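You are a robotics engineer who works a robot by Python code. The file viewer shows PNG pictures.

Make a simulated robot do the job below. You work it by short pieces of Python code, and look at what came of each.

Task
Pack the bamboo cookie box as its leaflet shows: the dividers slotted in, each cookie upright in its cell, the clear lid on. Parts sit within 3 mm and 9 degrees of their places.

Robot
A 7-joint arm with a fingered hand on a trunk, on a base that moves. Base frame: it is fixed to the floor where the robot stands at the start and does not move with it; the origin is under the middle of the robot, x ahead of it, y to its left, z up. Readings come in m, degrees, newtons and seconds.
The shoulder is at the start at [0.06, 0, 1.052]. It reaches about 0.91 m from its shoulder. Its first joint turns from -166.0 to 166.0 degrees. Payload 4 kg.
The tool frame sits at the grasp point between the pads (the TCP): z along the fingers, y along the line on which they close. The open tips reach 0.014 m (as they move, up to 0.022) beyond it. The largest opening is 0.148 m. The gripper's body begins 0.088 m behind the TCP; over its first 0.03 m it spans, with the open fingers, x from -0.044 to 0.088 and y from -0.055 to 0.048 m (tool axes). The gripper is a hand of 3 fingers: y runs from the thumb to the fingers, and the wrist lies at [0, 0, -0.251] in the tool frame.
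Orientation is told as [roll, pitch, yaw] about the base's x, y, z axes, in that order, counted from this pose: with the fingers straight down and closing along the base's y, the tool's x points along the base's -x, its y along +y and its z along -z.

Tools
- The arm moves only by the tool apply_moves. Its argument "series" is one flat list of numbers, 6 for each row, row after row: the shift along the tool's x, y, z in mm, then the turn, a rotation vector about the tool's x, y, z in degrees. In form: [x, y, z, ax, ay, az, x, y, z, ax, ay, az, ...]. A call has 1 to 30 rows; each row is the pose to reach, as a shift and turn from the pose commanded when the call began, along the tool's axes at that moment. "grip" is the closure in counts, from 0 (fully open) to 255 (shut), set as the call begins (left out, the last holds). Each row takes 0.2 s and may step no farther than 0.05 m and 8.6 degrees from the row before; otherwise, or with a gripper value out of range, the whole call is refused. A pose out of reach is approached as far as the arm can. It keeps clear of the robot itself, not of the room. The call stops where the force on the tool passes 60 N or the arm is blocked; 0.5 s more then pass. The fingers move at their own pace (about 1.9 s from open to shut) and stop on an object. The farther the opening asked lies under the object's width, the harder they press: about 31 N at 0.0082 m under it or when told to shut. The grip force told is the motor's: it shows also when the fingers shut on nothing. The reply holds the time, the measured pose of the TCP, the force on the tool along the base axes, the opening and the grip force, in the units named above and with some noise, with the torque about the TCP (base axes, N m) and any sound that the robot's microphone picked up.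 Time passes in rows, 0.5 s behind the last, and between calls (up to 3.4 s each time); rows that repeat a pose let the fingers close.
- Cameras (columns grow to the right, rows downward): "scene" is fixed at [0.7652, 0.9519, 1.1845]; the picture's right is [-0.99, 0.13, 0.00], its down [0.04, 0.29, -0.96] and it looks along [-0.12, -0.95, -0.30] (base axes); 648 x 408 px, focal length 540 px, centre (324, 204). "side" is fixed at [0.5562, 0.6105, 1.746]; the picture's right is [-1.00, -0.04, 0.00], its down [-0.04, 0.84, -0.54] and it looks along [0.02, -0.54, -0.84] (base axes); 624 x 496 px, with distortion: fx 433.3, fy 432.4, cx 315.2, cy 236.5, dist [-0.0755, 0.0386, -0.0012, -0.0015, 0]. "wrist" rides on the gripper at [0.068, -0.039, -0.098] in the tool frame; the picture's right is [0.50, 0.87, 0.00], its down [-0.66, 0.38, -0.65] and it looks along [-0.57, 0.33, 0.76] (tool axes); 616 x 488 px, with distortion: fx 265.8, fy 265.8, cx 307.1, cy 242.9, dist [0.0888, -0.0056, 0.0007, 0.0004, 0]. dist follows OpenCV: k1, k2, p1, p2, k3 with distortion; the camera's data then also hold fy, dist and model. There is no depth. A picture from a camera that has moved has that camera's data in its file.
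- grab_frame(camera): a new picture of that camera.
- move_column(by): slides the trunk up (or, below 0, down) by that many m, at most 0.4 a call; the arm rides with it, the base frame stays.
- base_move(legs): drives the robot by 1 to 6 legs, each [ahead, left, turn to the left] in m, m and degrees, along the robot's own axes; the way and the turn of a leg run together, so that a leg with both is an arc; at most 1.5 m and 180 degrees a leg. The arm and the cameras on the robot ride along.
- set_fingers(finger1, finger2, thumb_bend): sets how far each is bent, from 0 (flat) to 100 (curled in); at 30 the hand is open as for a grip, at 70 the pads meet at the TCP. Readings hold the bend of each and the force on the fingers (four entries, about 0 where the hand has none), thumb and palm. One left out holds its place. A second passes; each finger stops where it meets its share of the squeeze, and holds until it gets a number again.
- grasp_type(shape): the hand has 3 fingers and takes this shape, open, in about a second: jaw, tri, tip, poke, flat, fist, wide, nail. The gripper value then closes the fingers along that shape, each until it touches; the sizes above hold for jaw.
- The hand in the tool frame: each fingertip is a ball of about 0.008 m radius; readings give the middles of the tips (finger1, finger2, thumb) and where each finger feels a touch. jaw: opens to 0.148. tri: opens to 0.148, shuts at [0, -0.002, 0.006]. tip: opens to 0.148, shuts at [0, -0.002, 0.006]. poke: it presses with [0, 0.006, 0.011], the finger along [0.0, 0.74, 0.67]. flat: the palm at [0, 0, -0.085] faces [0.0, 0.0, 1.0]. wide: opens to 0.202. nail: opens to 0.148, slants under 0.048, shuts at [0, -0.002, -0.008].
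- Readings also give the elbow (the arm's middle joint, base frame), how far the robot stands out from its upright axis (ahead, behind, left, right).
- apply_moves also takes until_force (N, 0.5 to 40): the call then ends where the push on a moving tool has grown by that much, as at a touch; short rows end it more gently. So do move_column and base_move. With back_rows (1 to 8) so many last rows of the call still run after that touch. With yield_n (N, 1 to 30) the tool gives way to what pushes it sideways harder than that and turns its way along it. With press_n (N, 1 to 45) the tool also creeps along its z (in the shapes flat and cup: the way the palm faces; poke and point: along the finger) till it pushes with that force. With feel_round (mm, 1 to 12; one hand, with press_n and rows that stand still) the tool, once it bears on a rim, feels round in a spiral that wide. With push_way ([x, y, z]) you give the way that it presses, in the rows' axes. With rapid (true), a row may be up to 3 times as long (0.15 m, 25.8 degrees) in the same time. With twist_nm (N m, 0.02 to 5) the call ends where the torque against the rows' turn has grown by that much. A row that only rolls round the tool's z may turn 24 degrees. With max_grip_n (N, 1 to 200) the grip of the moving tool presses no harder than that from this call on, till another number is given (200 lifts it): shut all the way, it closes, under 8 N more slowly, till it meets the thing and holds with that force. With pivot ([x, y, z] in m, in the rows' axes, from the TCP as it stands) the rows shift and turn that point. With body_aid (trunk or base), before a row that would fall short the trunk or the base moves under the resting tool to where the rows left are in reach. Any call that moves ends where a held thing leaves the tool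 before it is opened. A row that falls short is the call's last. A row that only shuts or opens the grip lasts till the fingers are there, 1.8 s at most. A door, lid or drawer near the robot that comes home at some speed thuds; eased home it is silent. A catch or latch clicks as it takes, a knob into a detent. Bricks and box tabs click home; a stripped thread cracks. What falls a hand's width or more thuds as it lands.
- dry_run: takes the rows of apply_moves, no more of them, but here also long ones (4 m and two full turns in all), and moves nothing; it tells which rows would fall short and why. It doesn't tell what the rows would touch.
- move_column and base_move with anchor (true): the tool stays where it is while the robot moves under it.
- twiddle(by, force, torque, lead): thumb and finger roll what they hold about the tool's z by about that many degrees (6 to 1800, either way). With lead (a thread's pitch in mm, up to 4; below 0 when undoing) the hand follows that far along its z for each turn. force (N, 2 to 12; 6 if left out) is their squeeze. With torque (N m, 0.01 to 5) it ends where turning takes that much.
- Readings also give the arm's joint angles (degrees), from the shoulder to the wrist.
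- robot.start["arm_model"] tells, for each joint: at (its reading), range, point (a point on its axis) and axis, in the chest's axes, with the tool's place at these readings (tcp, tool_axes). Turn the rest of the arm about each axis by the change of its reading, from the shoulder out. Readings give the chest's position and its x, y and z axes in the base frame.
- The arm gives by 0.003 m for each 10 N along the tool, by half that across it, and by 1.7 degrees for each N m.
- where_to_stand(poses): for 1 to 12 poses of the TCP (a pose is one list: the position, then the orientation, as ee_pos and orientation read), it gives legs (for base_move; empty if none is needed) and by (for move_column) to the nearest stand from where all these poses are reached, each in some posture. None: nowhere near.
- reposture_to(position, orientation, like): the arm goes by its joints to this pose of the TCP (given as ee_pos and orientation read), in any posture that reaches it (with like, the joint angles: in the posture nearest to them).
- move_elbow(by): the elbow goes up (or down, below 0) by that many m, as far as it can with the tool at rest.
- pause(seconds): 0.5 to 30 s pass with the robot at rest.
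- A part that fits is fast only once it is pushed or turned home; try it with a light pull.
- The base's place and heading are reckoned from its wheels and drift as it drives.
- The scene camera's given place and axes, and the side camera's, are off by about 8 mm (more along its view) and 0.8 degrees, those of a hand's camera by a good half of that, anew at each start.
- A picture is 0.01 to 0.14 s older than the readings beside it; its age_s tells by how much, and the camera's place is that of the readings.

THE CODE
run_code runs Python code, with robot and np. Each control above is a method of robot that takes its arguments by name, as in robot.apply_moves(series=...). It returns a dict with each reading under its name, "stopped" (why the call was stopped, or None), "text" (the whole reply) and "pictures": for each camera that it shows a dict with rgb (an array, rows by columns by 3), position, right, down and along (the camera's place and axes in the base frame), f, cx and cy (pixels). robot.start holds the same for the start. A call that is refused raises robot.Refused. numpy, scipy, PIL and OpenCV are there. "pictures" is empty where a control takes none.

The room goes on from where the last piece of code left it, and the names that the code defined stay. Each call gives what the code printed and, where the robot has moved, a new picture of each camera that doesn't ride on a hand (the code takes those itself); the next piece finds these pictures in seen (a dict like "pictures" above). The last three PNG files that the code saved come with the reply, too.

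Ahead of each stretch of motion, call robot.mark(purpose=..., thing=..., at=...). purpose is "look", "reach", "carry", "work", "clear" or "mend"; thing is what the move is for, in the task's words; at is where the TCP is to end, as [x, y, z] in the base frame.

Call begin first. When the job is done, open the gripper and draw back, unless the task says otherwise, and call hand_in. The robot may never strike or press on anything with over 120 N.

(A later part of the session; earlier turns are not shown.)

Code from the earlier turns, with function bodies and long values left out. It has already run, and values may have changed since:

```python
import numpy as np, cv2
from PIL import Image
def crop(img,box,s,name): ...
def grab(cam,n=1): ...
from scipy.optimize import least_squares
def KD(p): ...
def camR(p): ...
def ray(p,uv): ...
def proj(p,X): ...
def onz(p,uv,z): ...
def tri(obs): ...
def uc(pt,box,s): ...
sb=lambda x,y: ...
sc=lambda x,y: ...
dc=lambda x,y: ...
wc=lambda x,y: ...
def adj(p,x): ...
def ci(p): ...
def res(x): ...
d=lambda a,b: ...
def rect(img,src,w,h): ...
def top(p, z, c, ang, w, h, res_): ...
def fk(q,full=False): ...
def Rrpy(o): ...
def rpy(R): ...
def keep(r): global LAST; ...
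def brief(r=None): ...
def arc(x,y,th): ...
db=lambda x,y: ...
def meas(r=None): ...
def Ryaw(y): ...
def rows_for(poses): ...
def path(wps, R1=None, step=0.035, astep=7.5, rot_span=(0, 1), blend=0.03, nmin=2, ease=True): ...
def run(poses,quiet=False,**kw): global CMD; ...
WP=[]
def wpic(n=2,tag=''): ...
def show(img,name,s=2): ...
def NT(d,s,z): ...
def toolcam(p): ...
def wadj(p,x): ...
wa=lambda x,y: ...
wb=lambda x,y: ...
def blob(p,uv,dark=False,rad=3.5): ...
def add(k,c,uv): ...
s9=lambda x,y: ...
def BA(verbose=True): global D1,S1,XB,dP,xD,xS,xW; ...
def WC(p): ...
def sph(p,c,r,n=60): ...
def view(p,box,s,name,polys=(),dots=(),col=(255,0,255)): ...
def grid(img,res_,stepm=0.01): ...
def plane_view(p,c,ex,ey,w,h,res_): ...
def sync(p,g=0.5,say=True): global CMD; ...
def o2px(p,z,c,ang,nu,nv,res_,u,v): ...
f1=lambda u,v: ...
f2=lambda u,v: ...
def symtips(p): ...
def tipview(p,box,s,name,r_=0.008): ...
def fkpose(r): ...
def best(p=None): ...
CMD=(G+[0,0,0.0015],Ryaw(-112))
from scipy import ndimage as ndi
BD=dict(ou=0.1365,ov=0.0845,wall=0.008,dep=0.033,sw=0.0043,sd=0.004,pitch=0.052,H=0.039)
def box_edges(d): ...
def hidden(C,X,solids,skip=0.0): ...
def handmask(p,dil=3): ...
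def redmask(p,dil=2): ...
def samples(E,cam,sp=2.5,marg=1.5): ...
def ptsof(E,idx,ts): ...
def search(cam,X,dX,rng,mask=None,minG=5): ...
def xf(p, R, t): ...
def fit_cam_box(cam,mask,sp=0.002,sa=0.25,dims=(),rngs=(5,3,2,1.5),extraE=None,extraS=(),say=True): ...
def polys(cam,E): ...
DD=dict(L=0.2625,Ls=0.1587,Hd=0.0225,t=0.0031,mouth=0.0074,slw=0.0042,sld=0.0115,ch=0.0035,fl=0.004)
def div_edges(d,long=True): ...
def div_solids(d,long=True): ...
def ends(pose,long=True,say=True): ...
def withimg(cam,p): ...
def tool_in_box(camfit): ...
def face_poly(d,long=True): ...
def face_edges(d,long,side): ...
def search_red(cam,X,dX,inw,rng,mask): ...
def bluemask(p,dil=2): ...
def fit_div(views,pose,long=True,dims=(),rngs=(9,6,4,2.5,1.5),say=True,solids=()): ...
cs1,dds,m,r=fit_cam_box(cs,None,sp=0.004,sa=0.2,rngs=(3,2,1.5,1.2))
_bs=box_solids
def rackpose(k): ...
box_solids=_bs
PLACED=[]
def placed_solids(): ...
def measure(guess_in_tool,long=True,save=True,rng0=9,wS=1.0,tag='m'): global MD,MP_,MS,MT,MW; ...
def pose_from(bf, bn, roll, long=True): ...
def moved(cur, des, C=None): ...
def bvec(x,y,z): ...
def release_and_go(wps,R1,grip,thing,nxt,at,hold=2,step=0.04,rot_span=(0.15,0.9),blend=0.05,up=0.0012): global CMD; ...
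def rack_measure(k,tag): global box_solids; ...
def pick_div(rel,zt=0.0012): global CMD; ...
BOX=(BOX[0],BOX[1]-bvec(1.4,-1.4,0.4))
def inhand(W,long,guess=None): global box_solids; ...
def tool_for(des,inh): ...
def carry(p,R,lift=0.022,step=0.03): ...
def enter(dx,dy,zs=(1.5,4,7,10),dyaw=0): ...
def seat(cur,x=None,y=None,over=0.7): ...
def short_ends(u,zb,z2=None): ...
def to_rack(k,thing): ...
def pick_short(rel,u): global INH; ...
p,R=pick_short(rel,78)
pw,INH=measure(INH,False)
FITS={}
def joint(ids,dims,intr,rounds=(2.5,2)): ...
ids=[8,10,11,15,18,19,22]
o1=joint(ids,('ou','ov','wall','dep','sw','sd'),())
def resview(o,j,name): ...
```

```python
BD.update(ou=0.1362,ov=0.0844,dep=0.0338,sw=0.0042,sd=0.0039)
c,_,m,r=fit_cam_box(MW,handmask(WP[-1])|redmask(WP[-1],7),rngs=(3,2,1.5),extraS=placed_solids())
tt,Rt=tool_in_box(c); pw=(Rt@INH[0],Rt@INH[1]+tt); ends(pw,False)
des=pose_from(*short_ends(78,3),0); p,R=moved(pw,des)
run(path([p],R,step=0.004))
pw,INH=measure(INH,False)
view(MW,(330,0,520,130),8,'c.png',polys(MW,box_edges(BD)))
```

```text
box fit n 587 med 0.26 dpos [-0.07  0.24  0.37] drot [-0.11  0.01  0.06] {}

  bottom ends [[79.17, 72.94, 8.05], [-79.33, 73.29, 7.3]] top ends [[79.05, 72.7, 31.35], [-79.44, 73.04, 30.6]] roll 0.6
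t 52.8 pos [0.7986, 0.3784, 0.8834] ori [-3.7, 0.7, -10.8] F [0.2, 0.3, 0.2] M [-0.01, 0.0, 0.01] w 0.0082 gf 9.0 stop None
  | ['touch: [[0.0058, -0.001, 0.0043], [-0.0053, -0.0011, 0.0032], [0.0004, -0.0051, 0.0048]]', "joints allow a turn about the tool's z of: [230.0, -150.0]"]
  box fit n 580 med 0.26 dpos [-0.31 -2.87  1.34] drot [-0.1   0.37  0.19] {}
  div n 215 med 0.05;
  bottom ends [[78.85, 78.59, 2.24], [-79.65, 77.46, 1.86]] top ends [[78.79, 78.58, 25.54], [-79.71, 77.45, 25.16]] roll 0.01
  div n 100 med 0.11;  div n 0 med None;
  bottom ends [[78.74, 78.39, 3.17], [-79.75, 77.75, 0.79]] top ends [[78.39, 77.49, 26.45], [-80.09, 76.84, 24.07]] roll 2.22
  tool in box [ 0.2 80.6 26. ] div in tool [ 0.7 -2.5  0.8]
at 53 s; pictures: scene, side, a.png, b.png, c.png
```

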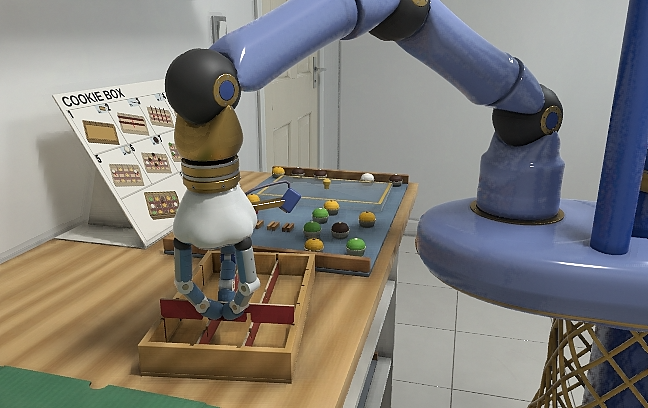

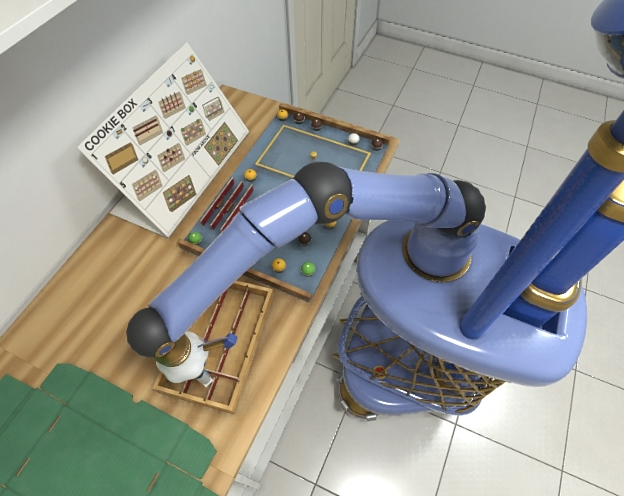

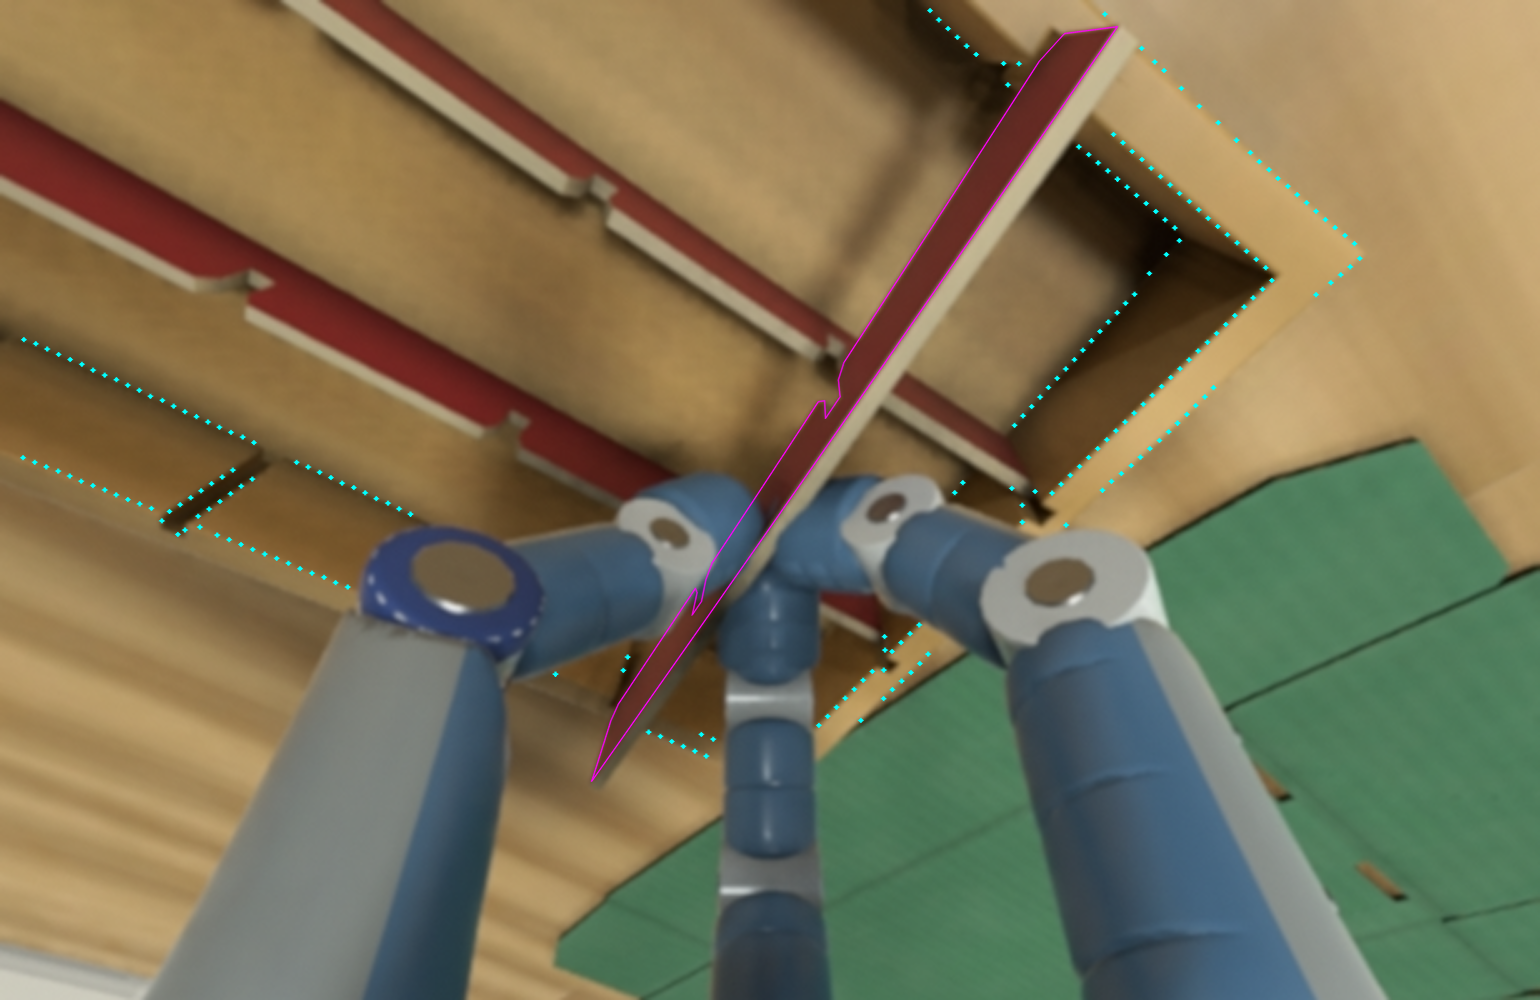

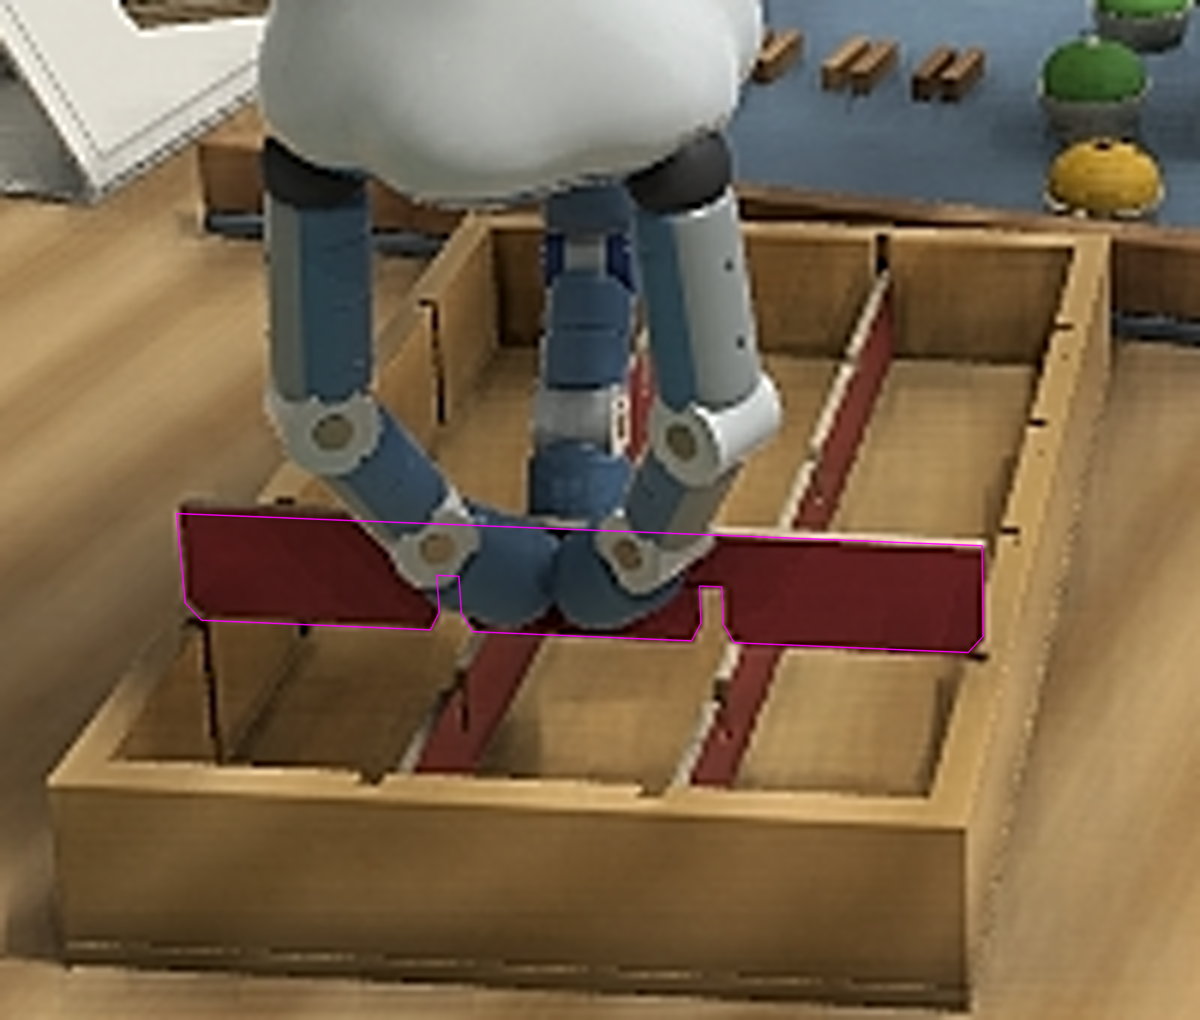

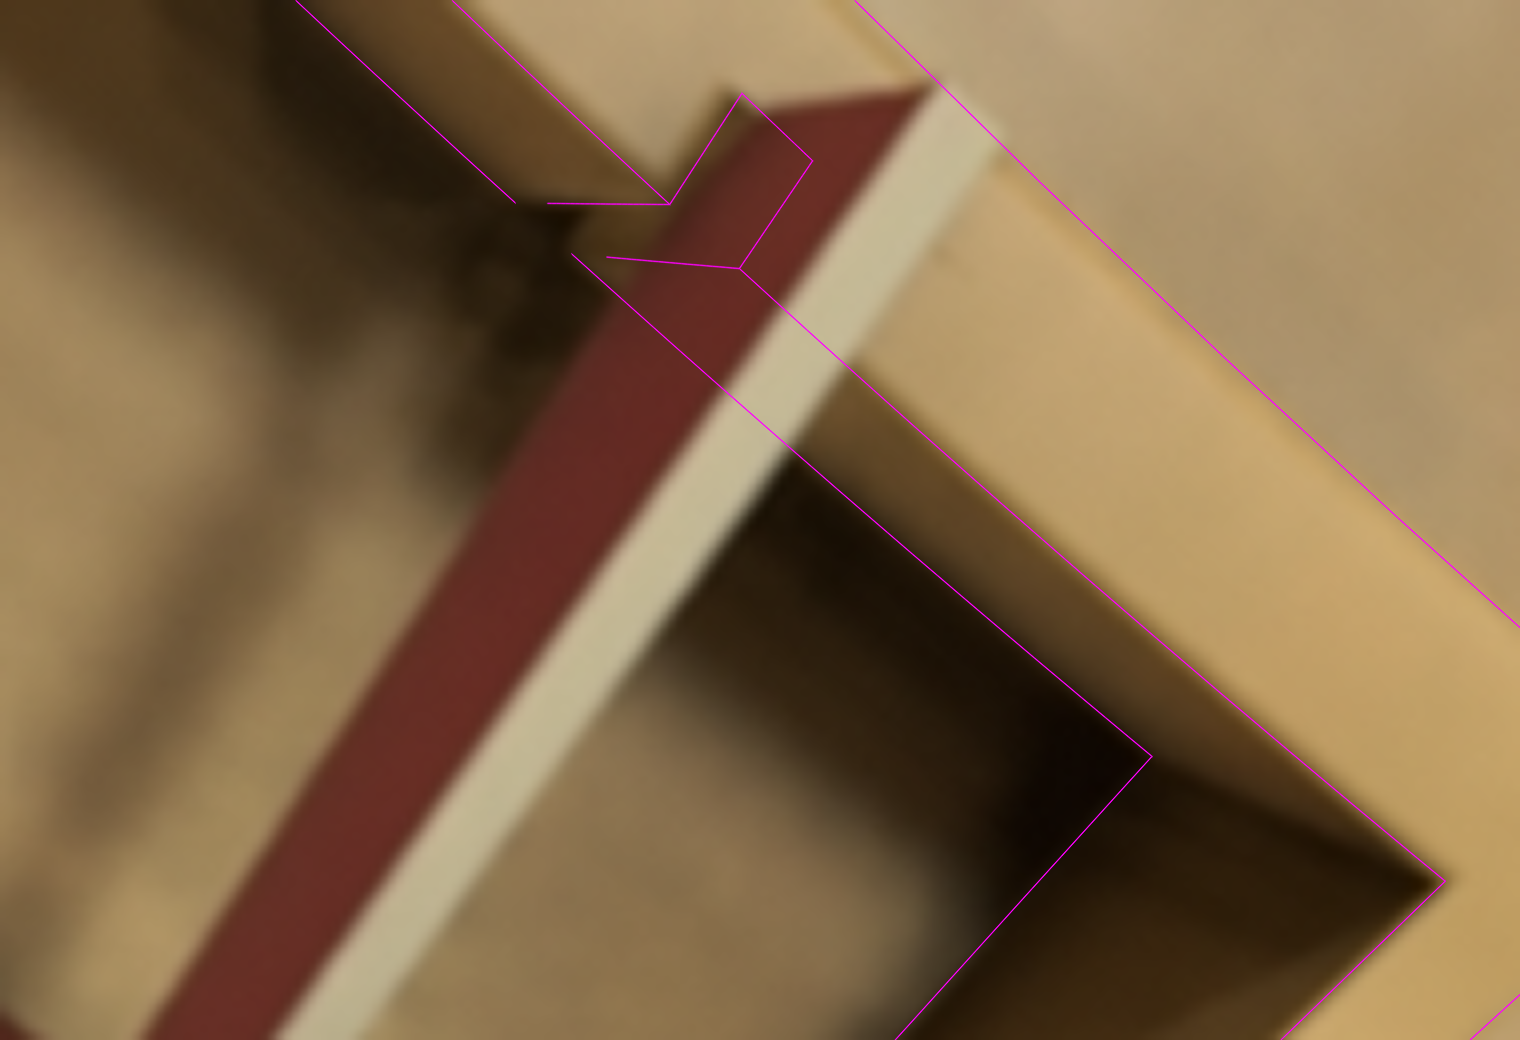

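```python
view(MW,(215,245,295,320),16,'c.png',polys(MW,box_edges(BD))+polys(xf(MW,*pw),face_edges(DD,False,-1)))
view(MW,(215,245,295,320),16,'b.png')
view(MW,(40,160,140,230),12,'a.png',polys(MW,box_edges(BD)))
```

```text
at 53 s; pictures: c.png, b.png, a.png
```

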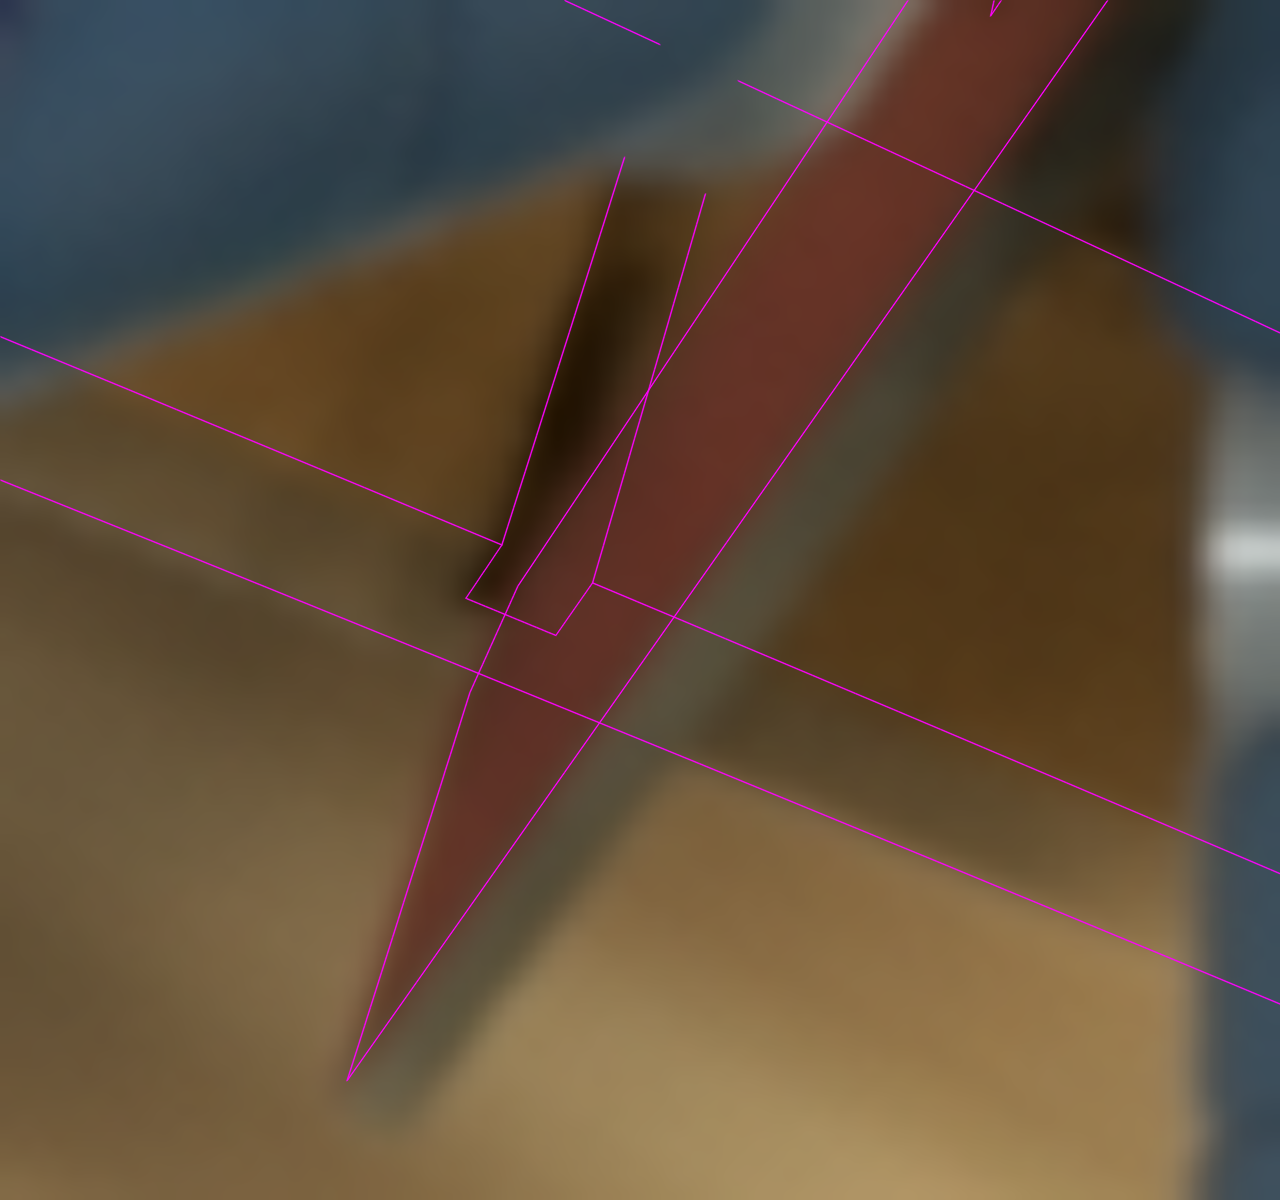

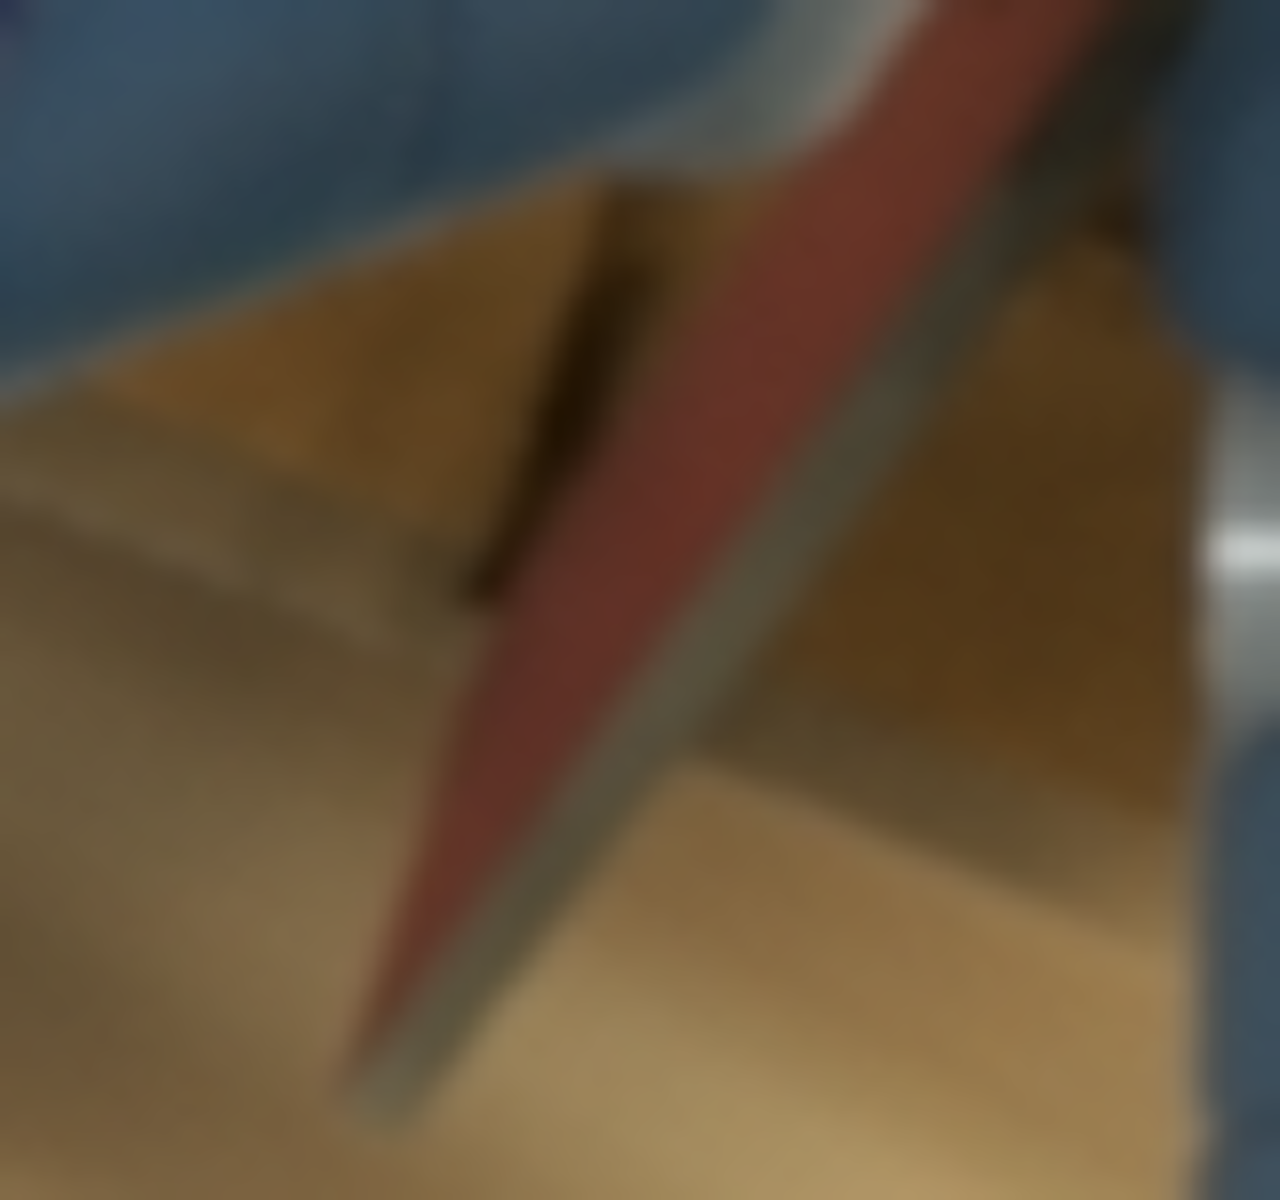

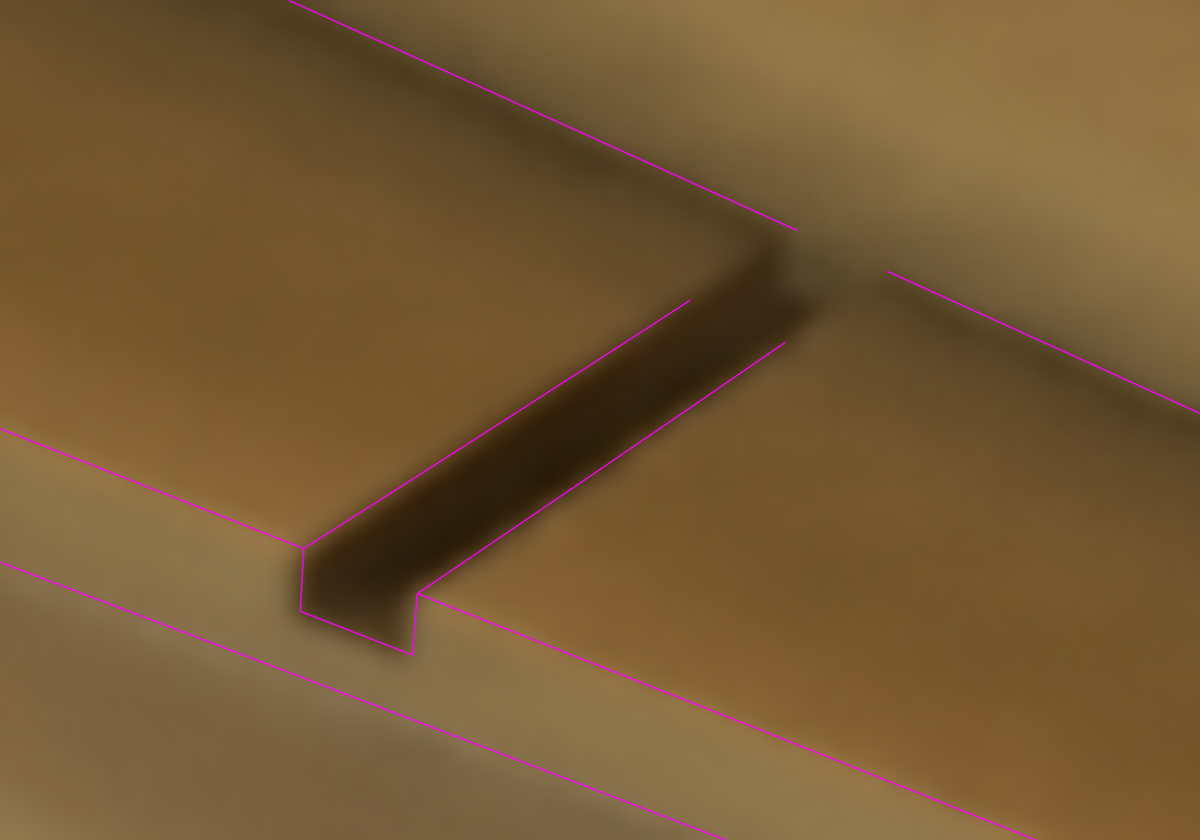

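```python
def edge_w(E):
    w=np.ones(len(E)); L=np.linalg.norm(E[:,1]-E[:,0],axis=1)
    w[(E[:,0,2]<-0.01)&(E[:,1,2]<-0.01)]=0.35
    w[L>0.15]=0.5
    w[(L<0.03)]=2.5
    return w
def fit_cam_box2(cam,mask,sp=0.003,sa=0.25,dims=(),rngs=(3,2,1.5),extraS=(),say=True):
    d=dict(BD); x=np.zeros(6+len(dims))
    def mk(x):
        dd=dict(d)
        for k,v in zip(dims,x[6:]): dd[k]=d[k]+v
        return adj(cam,x[:6]),box_edges(dd),dd
    for rng in rngs:
        c,E,dd=mk(x); idx,ts=samples(E,c,2.0,1.2); X=ptsof(E,idx,ts); dX=E[idx,1]-E[idx,0]; dX/=np.linalg.norm(dX,axis=1,keepdims=True)
        m,n,ok,g=search(c,X,dX,rng,mask); ok&=~hidden(c['position'],X,box_solids(dd)+list(extraS),0.0045)
        idx,ts,m,n,g=idx[ok],ts[ok],m[ok],n[ok],g[ok]; wt=np.clip(g/20,0.3,1); ew=edge_w(E)[idx]
        def res(x):
            c,E,_=mk(x); r=((proj(c,ptsof(E,idx,ts))-m)*n).sum(1)/0.5
            return np.r_[np.sign(r)*np.sqrt(np.log1p(r*r))*wt*ew,x[:3]/sp*2,x[3:6]/np.radians(sa)*2,x[6:]/0.001]
        s=least_squares(res,x,x_scale=0.001); x=s.x
    c,E,dd=mk(x); r=((proj(c,ptsof(E,idx,ts))-m)*n).sum(1)
    if say: print('  box2 n',len(r),'slot med',np.median(np.abs(r[ew>2])).round(2),(ew>2).sum(),'dpos',np.round(x[:3]*1000,2),'drot',np.round(np.degrees(x[3:6]),2),{k:round(dd[k]*1000,2) for k in dims})
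    return c,dd,m,r
def partmask(c,pose,long,dil=2):
    lo,hi=div_solids(DD,long)[0]; m=np.zeros(c['rgb'].shape[:2],np.uint8); ys=np.linspace(lo[1],hi[1],21)
    for a,b in zip(ys[:-1],ys[1:]):
        X=np.array([[x,y,z] for x in(lo[0],hi[0]) for y in(a,b) for z in(lo[2],hi[2])])@pose[0].T+pose[1]
        cc=(X-c['position'])@camR(c)
        if (cc[:,2]<0.02).any() or (np.hypot(cc[:,0],cc[:,1])>2*cc[:,2]).any(): continue
        cv2.fillConvexPoly(m,cv2.convexHull(np.round(proj(c,X)).astype(np.int32)),1)
    return ndi.binary_dilation(m,iterations=dil)
def refine(c,inh,long,dims=()):
    tt,Rt=tool_in_box(c); po=(Rt@inh[0],Rt@inh[1]+tt)
    mk=handmask(c,2)|partmask(c,po,long)
    for pp,lg in PLACED: mk|=partmask(c,pp,lg)
    c2,dd,m,r=fit_cam_box2(c,mk,dims=dims)
    tt,Rt=tool_in_box(c2); po=(Rt@inh[0],Rt@inh[1]+tt); ends(po,long)
    return c2,po
c2,po=refine(MW,INH,False)
c3,po3=refine(MW,INH,False,('pitch',))
PL=PLACED; PLACED=[]
for i in (10,17):
    print(i,end='');fit_cam_box2(FITS[i][0],FITS[i][1],dims=('pitch',))
PLACED=PL
view(c2,(215,245,295,320),12,'c.png',polys(c2,box_edges(BD)))
view(c2,(370,0,470,70),12,'b.png',polys(c2,box_edges(BD)))
```

```text
box2 n 757 slot med 0.16 83 dpos [-0.92  1.18 -0.65] drot [-0.22 -0.26 -0.17] {}

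  bottom ends [[78.58, 78.87, 2.11], [-79.92, 78.21, 1.01]] top ends [[78.42, 78.96, 25.41], [-80.08, 78.29, 24.31]] roll -0.21
  box2 n 755 slot med 0.16 80 dpos [-0.43  0.66 -0.37] drot [-0.12 -0.11 -0.09] {'pitch': np.float64(51.84)}

  bottom ends [[78.7, 78.79, 2.08], [-79.79, 77.89, 1.4]] top ends [[78.6, 78.83, 25.38], [-79.89, 77.93, 24.7]] roll -0.11
10  box2 n 1147 slot med 0.2 217 dpos [-0.29  0.14  0.22] drot [-0.04 -0.1  -0.04] {'pitch': np.float64(52.02)}
17  box2 n 901 slot med 0.18 164 dpos [-0.47 -0.06  0.22] drot [ 0.05 -0.14 -0.05] {'pitch': np.float64(51.95)}
at 53 s; pictures: c.png, b.png
```

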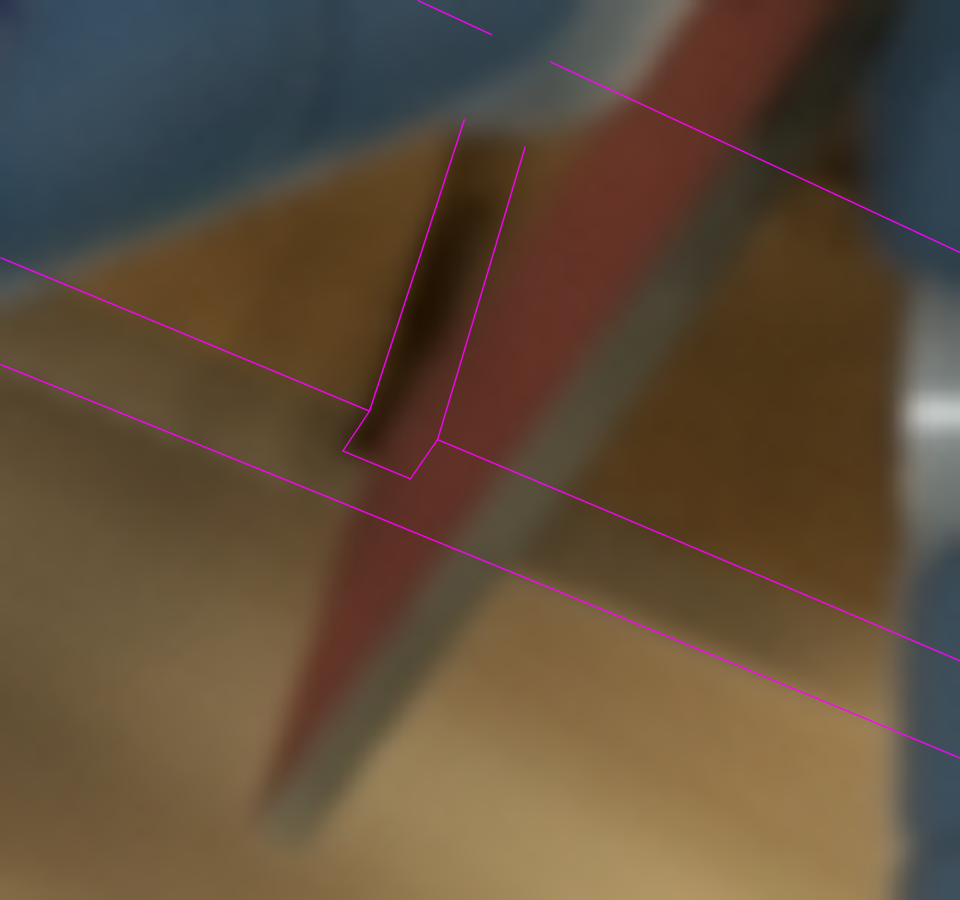

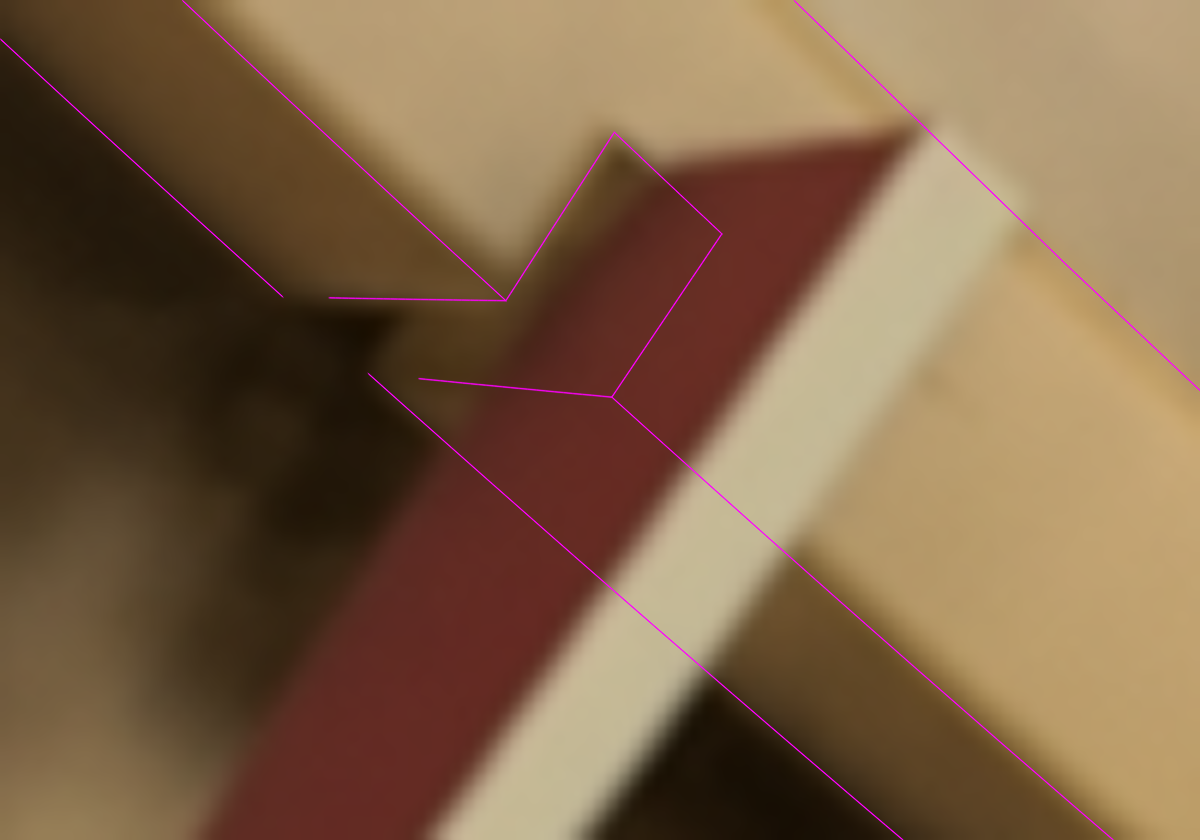

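```python
robot.mark(purpose='work',thing='short divider',at=(CMD[0]+bvec(0.5,-0.5,-36)).tolist())
enter(0.5,-0.55,zs=(0,1.5,3.5,6,8),dyaw=-0.25)
pw,INH=measure(INH,False); MW,pw=refine(MW,INH,False)
```

```text
t 54.3 pos [0.7983, 0.3773, 0.876] ori [-3.8, 0.6, -11.3] F [0.0, 0.2, 0.1] M [0.02, -0.01, 0.01] w 0.0082 gf 9.2 stop None
  | ['touch: [[0.0059, -0.0009, 0.0043], [-0.0058, -0.0008, 0.004], [-0.0001, -0.0048, 0.0057]]', "joints allow a turn about the tool's z of: [230.0, -150.0]"]
  box fit n 405 med 0.34 dpos [-0.27 -1.25  0.71] drot [-0.01  0.39  0.34] {}
  div n 183 med 0.04;
  bottom ends [[80.49, 81.11, -4.62], [-78.0, 81.08, -5.65]] top ends [[80.34, 81.07, 18.68], [-78.16, 81.03, 17.65]] roll 0.11
  div n 84 med 0.11;  div n 0 med None;
  bottom ends [[80.76, 81.91, -3.42], [-77.45, 74.95, -10.13]] top ends [[79.8, 81.25, 19.86], [-78.41, 74.29, 13.14]] roll 1.51
  tool in box [ 1.9 83.7 18.6] div in tool [ 0.8 -2.6  0.7]
  box2 n 488 slot med 0.24 46 dpos [0.27 1.15 0.91] drot [-0.09  0.19 -0.25] {}

  bottom ends [[80.47, 81.46, -4.22], [-78.03, 82.12, -4.73]] top ends [[80.4, 81.45, 19.08], [-78.1, 82.11, 18.57]] roll 0.03
at 54 s; pictures: scene, side, a.png, b.png
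```

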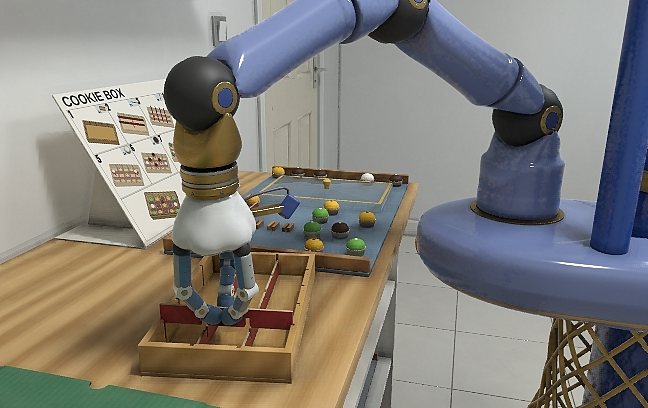

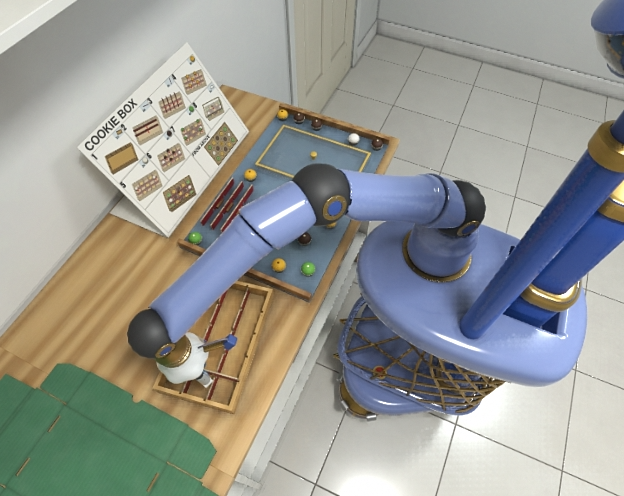

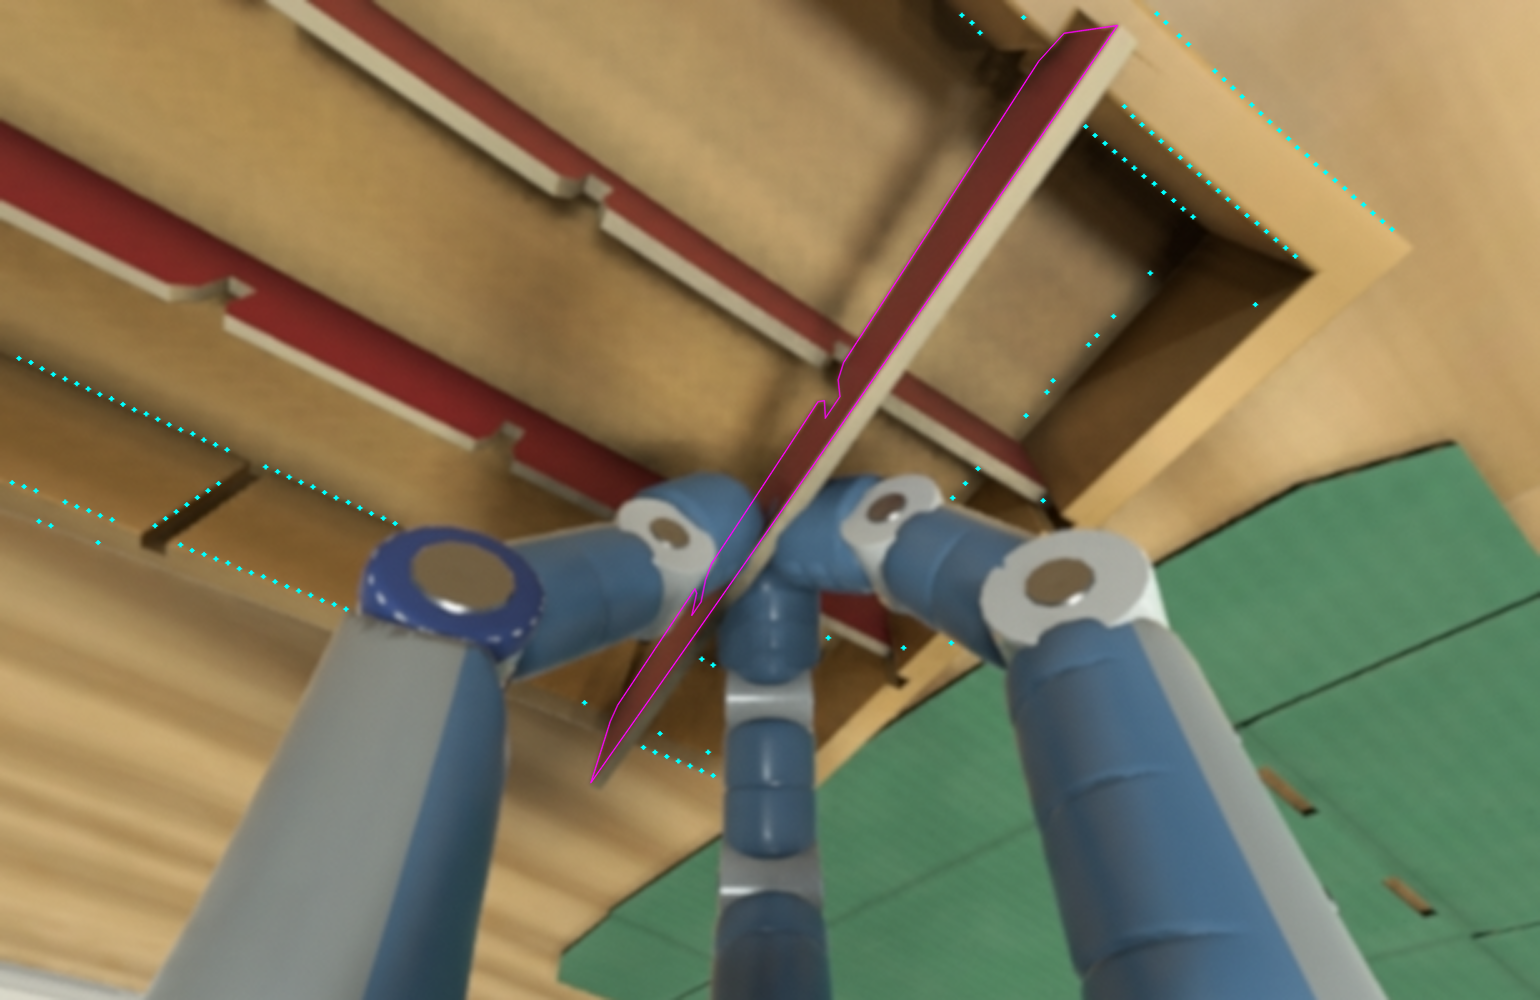

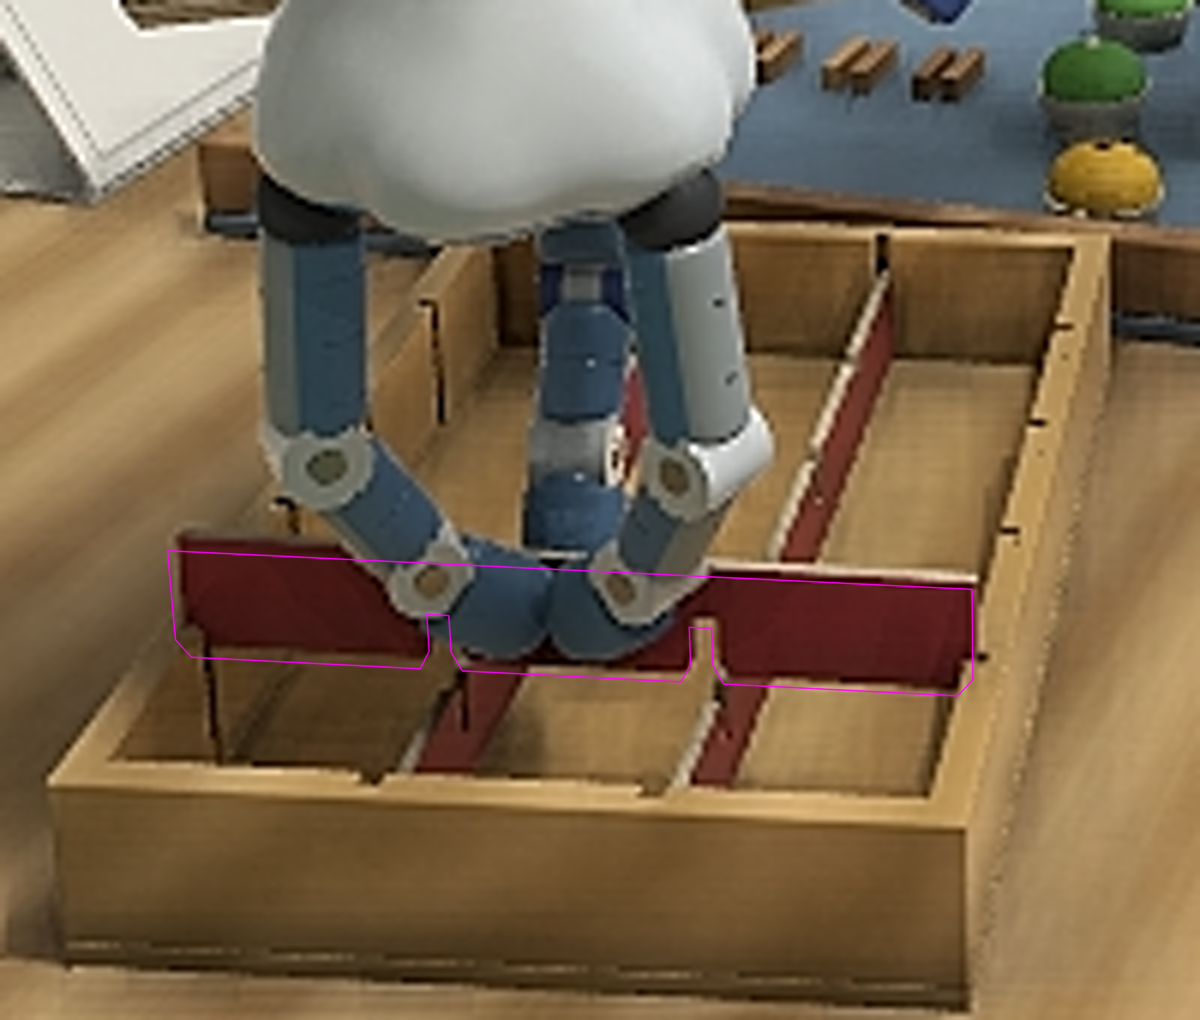

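```python
def coarse(cam,mask,R_=8,extraS=()):
    E=box_edges(BD); idx,ts=samples(E,cam,4); X=ptsof(E,idx,ts); dX=E[idx,1]-E[idx,0]; dX/=np.linalg.norm(dX,axis=1,keepdims=True)
    ok=~hidden(cam['position'],X,box_solids(BD)+list(extraS),0.0045); X,dX,idx=X[ok],dX[ok],idx[ok]; ew=np.sqrt(edge_w(E)[idx])
    uv=proj(cam,X); tg=proj(cam,X+dX*1e-4)-uv; tg/=np.linalg.norm(tg,axis=1,keepdims=True); n=np.c_[-tg[:,1],tg[:,0]]
    J=np.stack([(proj(cam,X-np.eye(3)[k]*1e-3)-uv) for k in range(3)],2)
    f=cv2.GaussianBlur(cam['rgb'].astype(np.float32),(0,0),0.9); gx=cv2.Sobel(f,cv2.CV_32F,1,0)/8; gy=cv2.Sobel(f,cv2.CV_32F,0,1)/8
    gx[mask]=0;gy[mask]=0; h,w=mask.shape; best=(-1,None)
    for dz in(-2,-1,0,1,2,3):
        for dx in np.arange(-R_,R_+.1,1):
            for dy in np.arange(-R_,R_+.1,1):
                q=np.round(uv+J@np.array([dx,dy,dz])).astype(int); o=(q[:,0]>=0)&(q[:,0]<w)&(q[:,1]>=0)&(q[:,1]<h); q=q[o]
                g=np.linalg.norm(gx[q[:,1],q[:,0]]*n[o,:1]+gy[q[:,1],q[:,0]]*n[o,1:],axis=1); s=(np.minimum(g,14)*ew[o]).sum()
                if s>best[0]: best=(s,np.array([dx,dy,dz]))
    return adj(cam,np.r_[best[1]/1000,0,0,0]),best[1]
def measure(guess,long=True,save=True,tag='m'):
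    global MW,MS,MD,MT,box_solids
    W=wpic(3,tag);S=grab('scene',2)
    t,R=toolcam(W); ct=xf(WC(W),R,t)
    box_solids=lambda d:[]
    try: inh,_,o=fit_div([(ct,bluemask(W),1)],guess,long)
    finally: box_solids=_bs
    mk=handmask(W,2)|partmask(ct,inh,long)|redmask(W,2)
    c0=xf(WC(W),*BOX); c,d=coarse(c0,mk|redmask(W,7),extraS=placed_solids())
    c,_,m,r=fit_cam_box(c,mk|redmask(W,7),rngs=(3,2),extraS=placed_solids(),say=False)
    c,pw=refine(c,inh,long); tt,Rt=tool_in_box(c)
    MW,MS,MT=c,withimg(cs1,S),(tt,Rt)
    print('  tool in box',np.round(tt*1000,1),'minus cmd',np.round((tt-BOX[0].T@(CMD[0]-BOX[1]))*1000,1),'div in tool',np.round(inh[1]*1000,1),np.round(inh[0][:,1],3))
    if save:
        sd=lambda cam:np.sign(xf(cam,*pw)['position'][0])
        view(c,(0,0,616,400),2.5,'a.png',polys(xf(c,*pw),face_edges(DD,long,sd(c)))+polys(c,box_edges(BD)))
        view(MS,(130,215,330,385),5,'b.png',polys(xf(MS,*pw),face_edges(DD,long,sd(MS))))
    return pw,inh
pw,INH=measure(INH,False)
```

```text
div n 175 med 0.03;  box2 n 782 slot med 0.17 78 dpos [-0.73  0.77 -0.66] drot [-0.1  -0.23 -0.14] {}

  bottom ends [[80.19, 77.59, -5.02], [-78.31, 78.12, -5.84]] top ends [[80.07, 77.62, 18.28], [-78.43, 78.15, 17.46]] roll -0.06
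  tool in box [ 1.5 80.5 18.2] minus cmd [ 0.1 -4.4  1. ] div in tool [ 0.7 -2.6  0.6] [1.    0.016 0.017]
at 54 s; pictures: a.png, b.png
```

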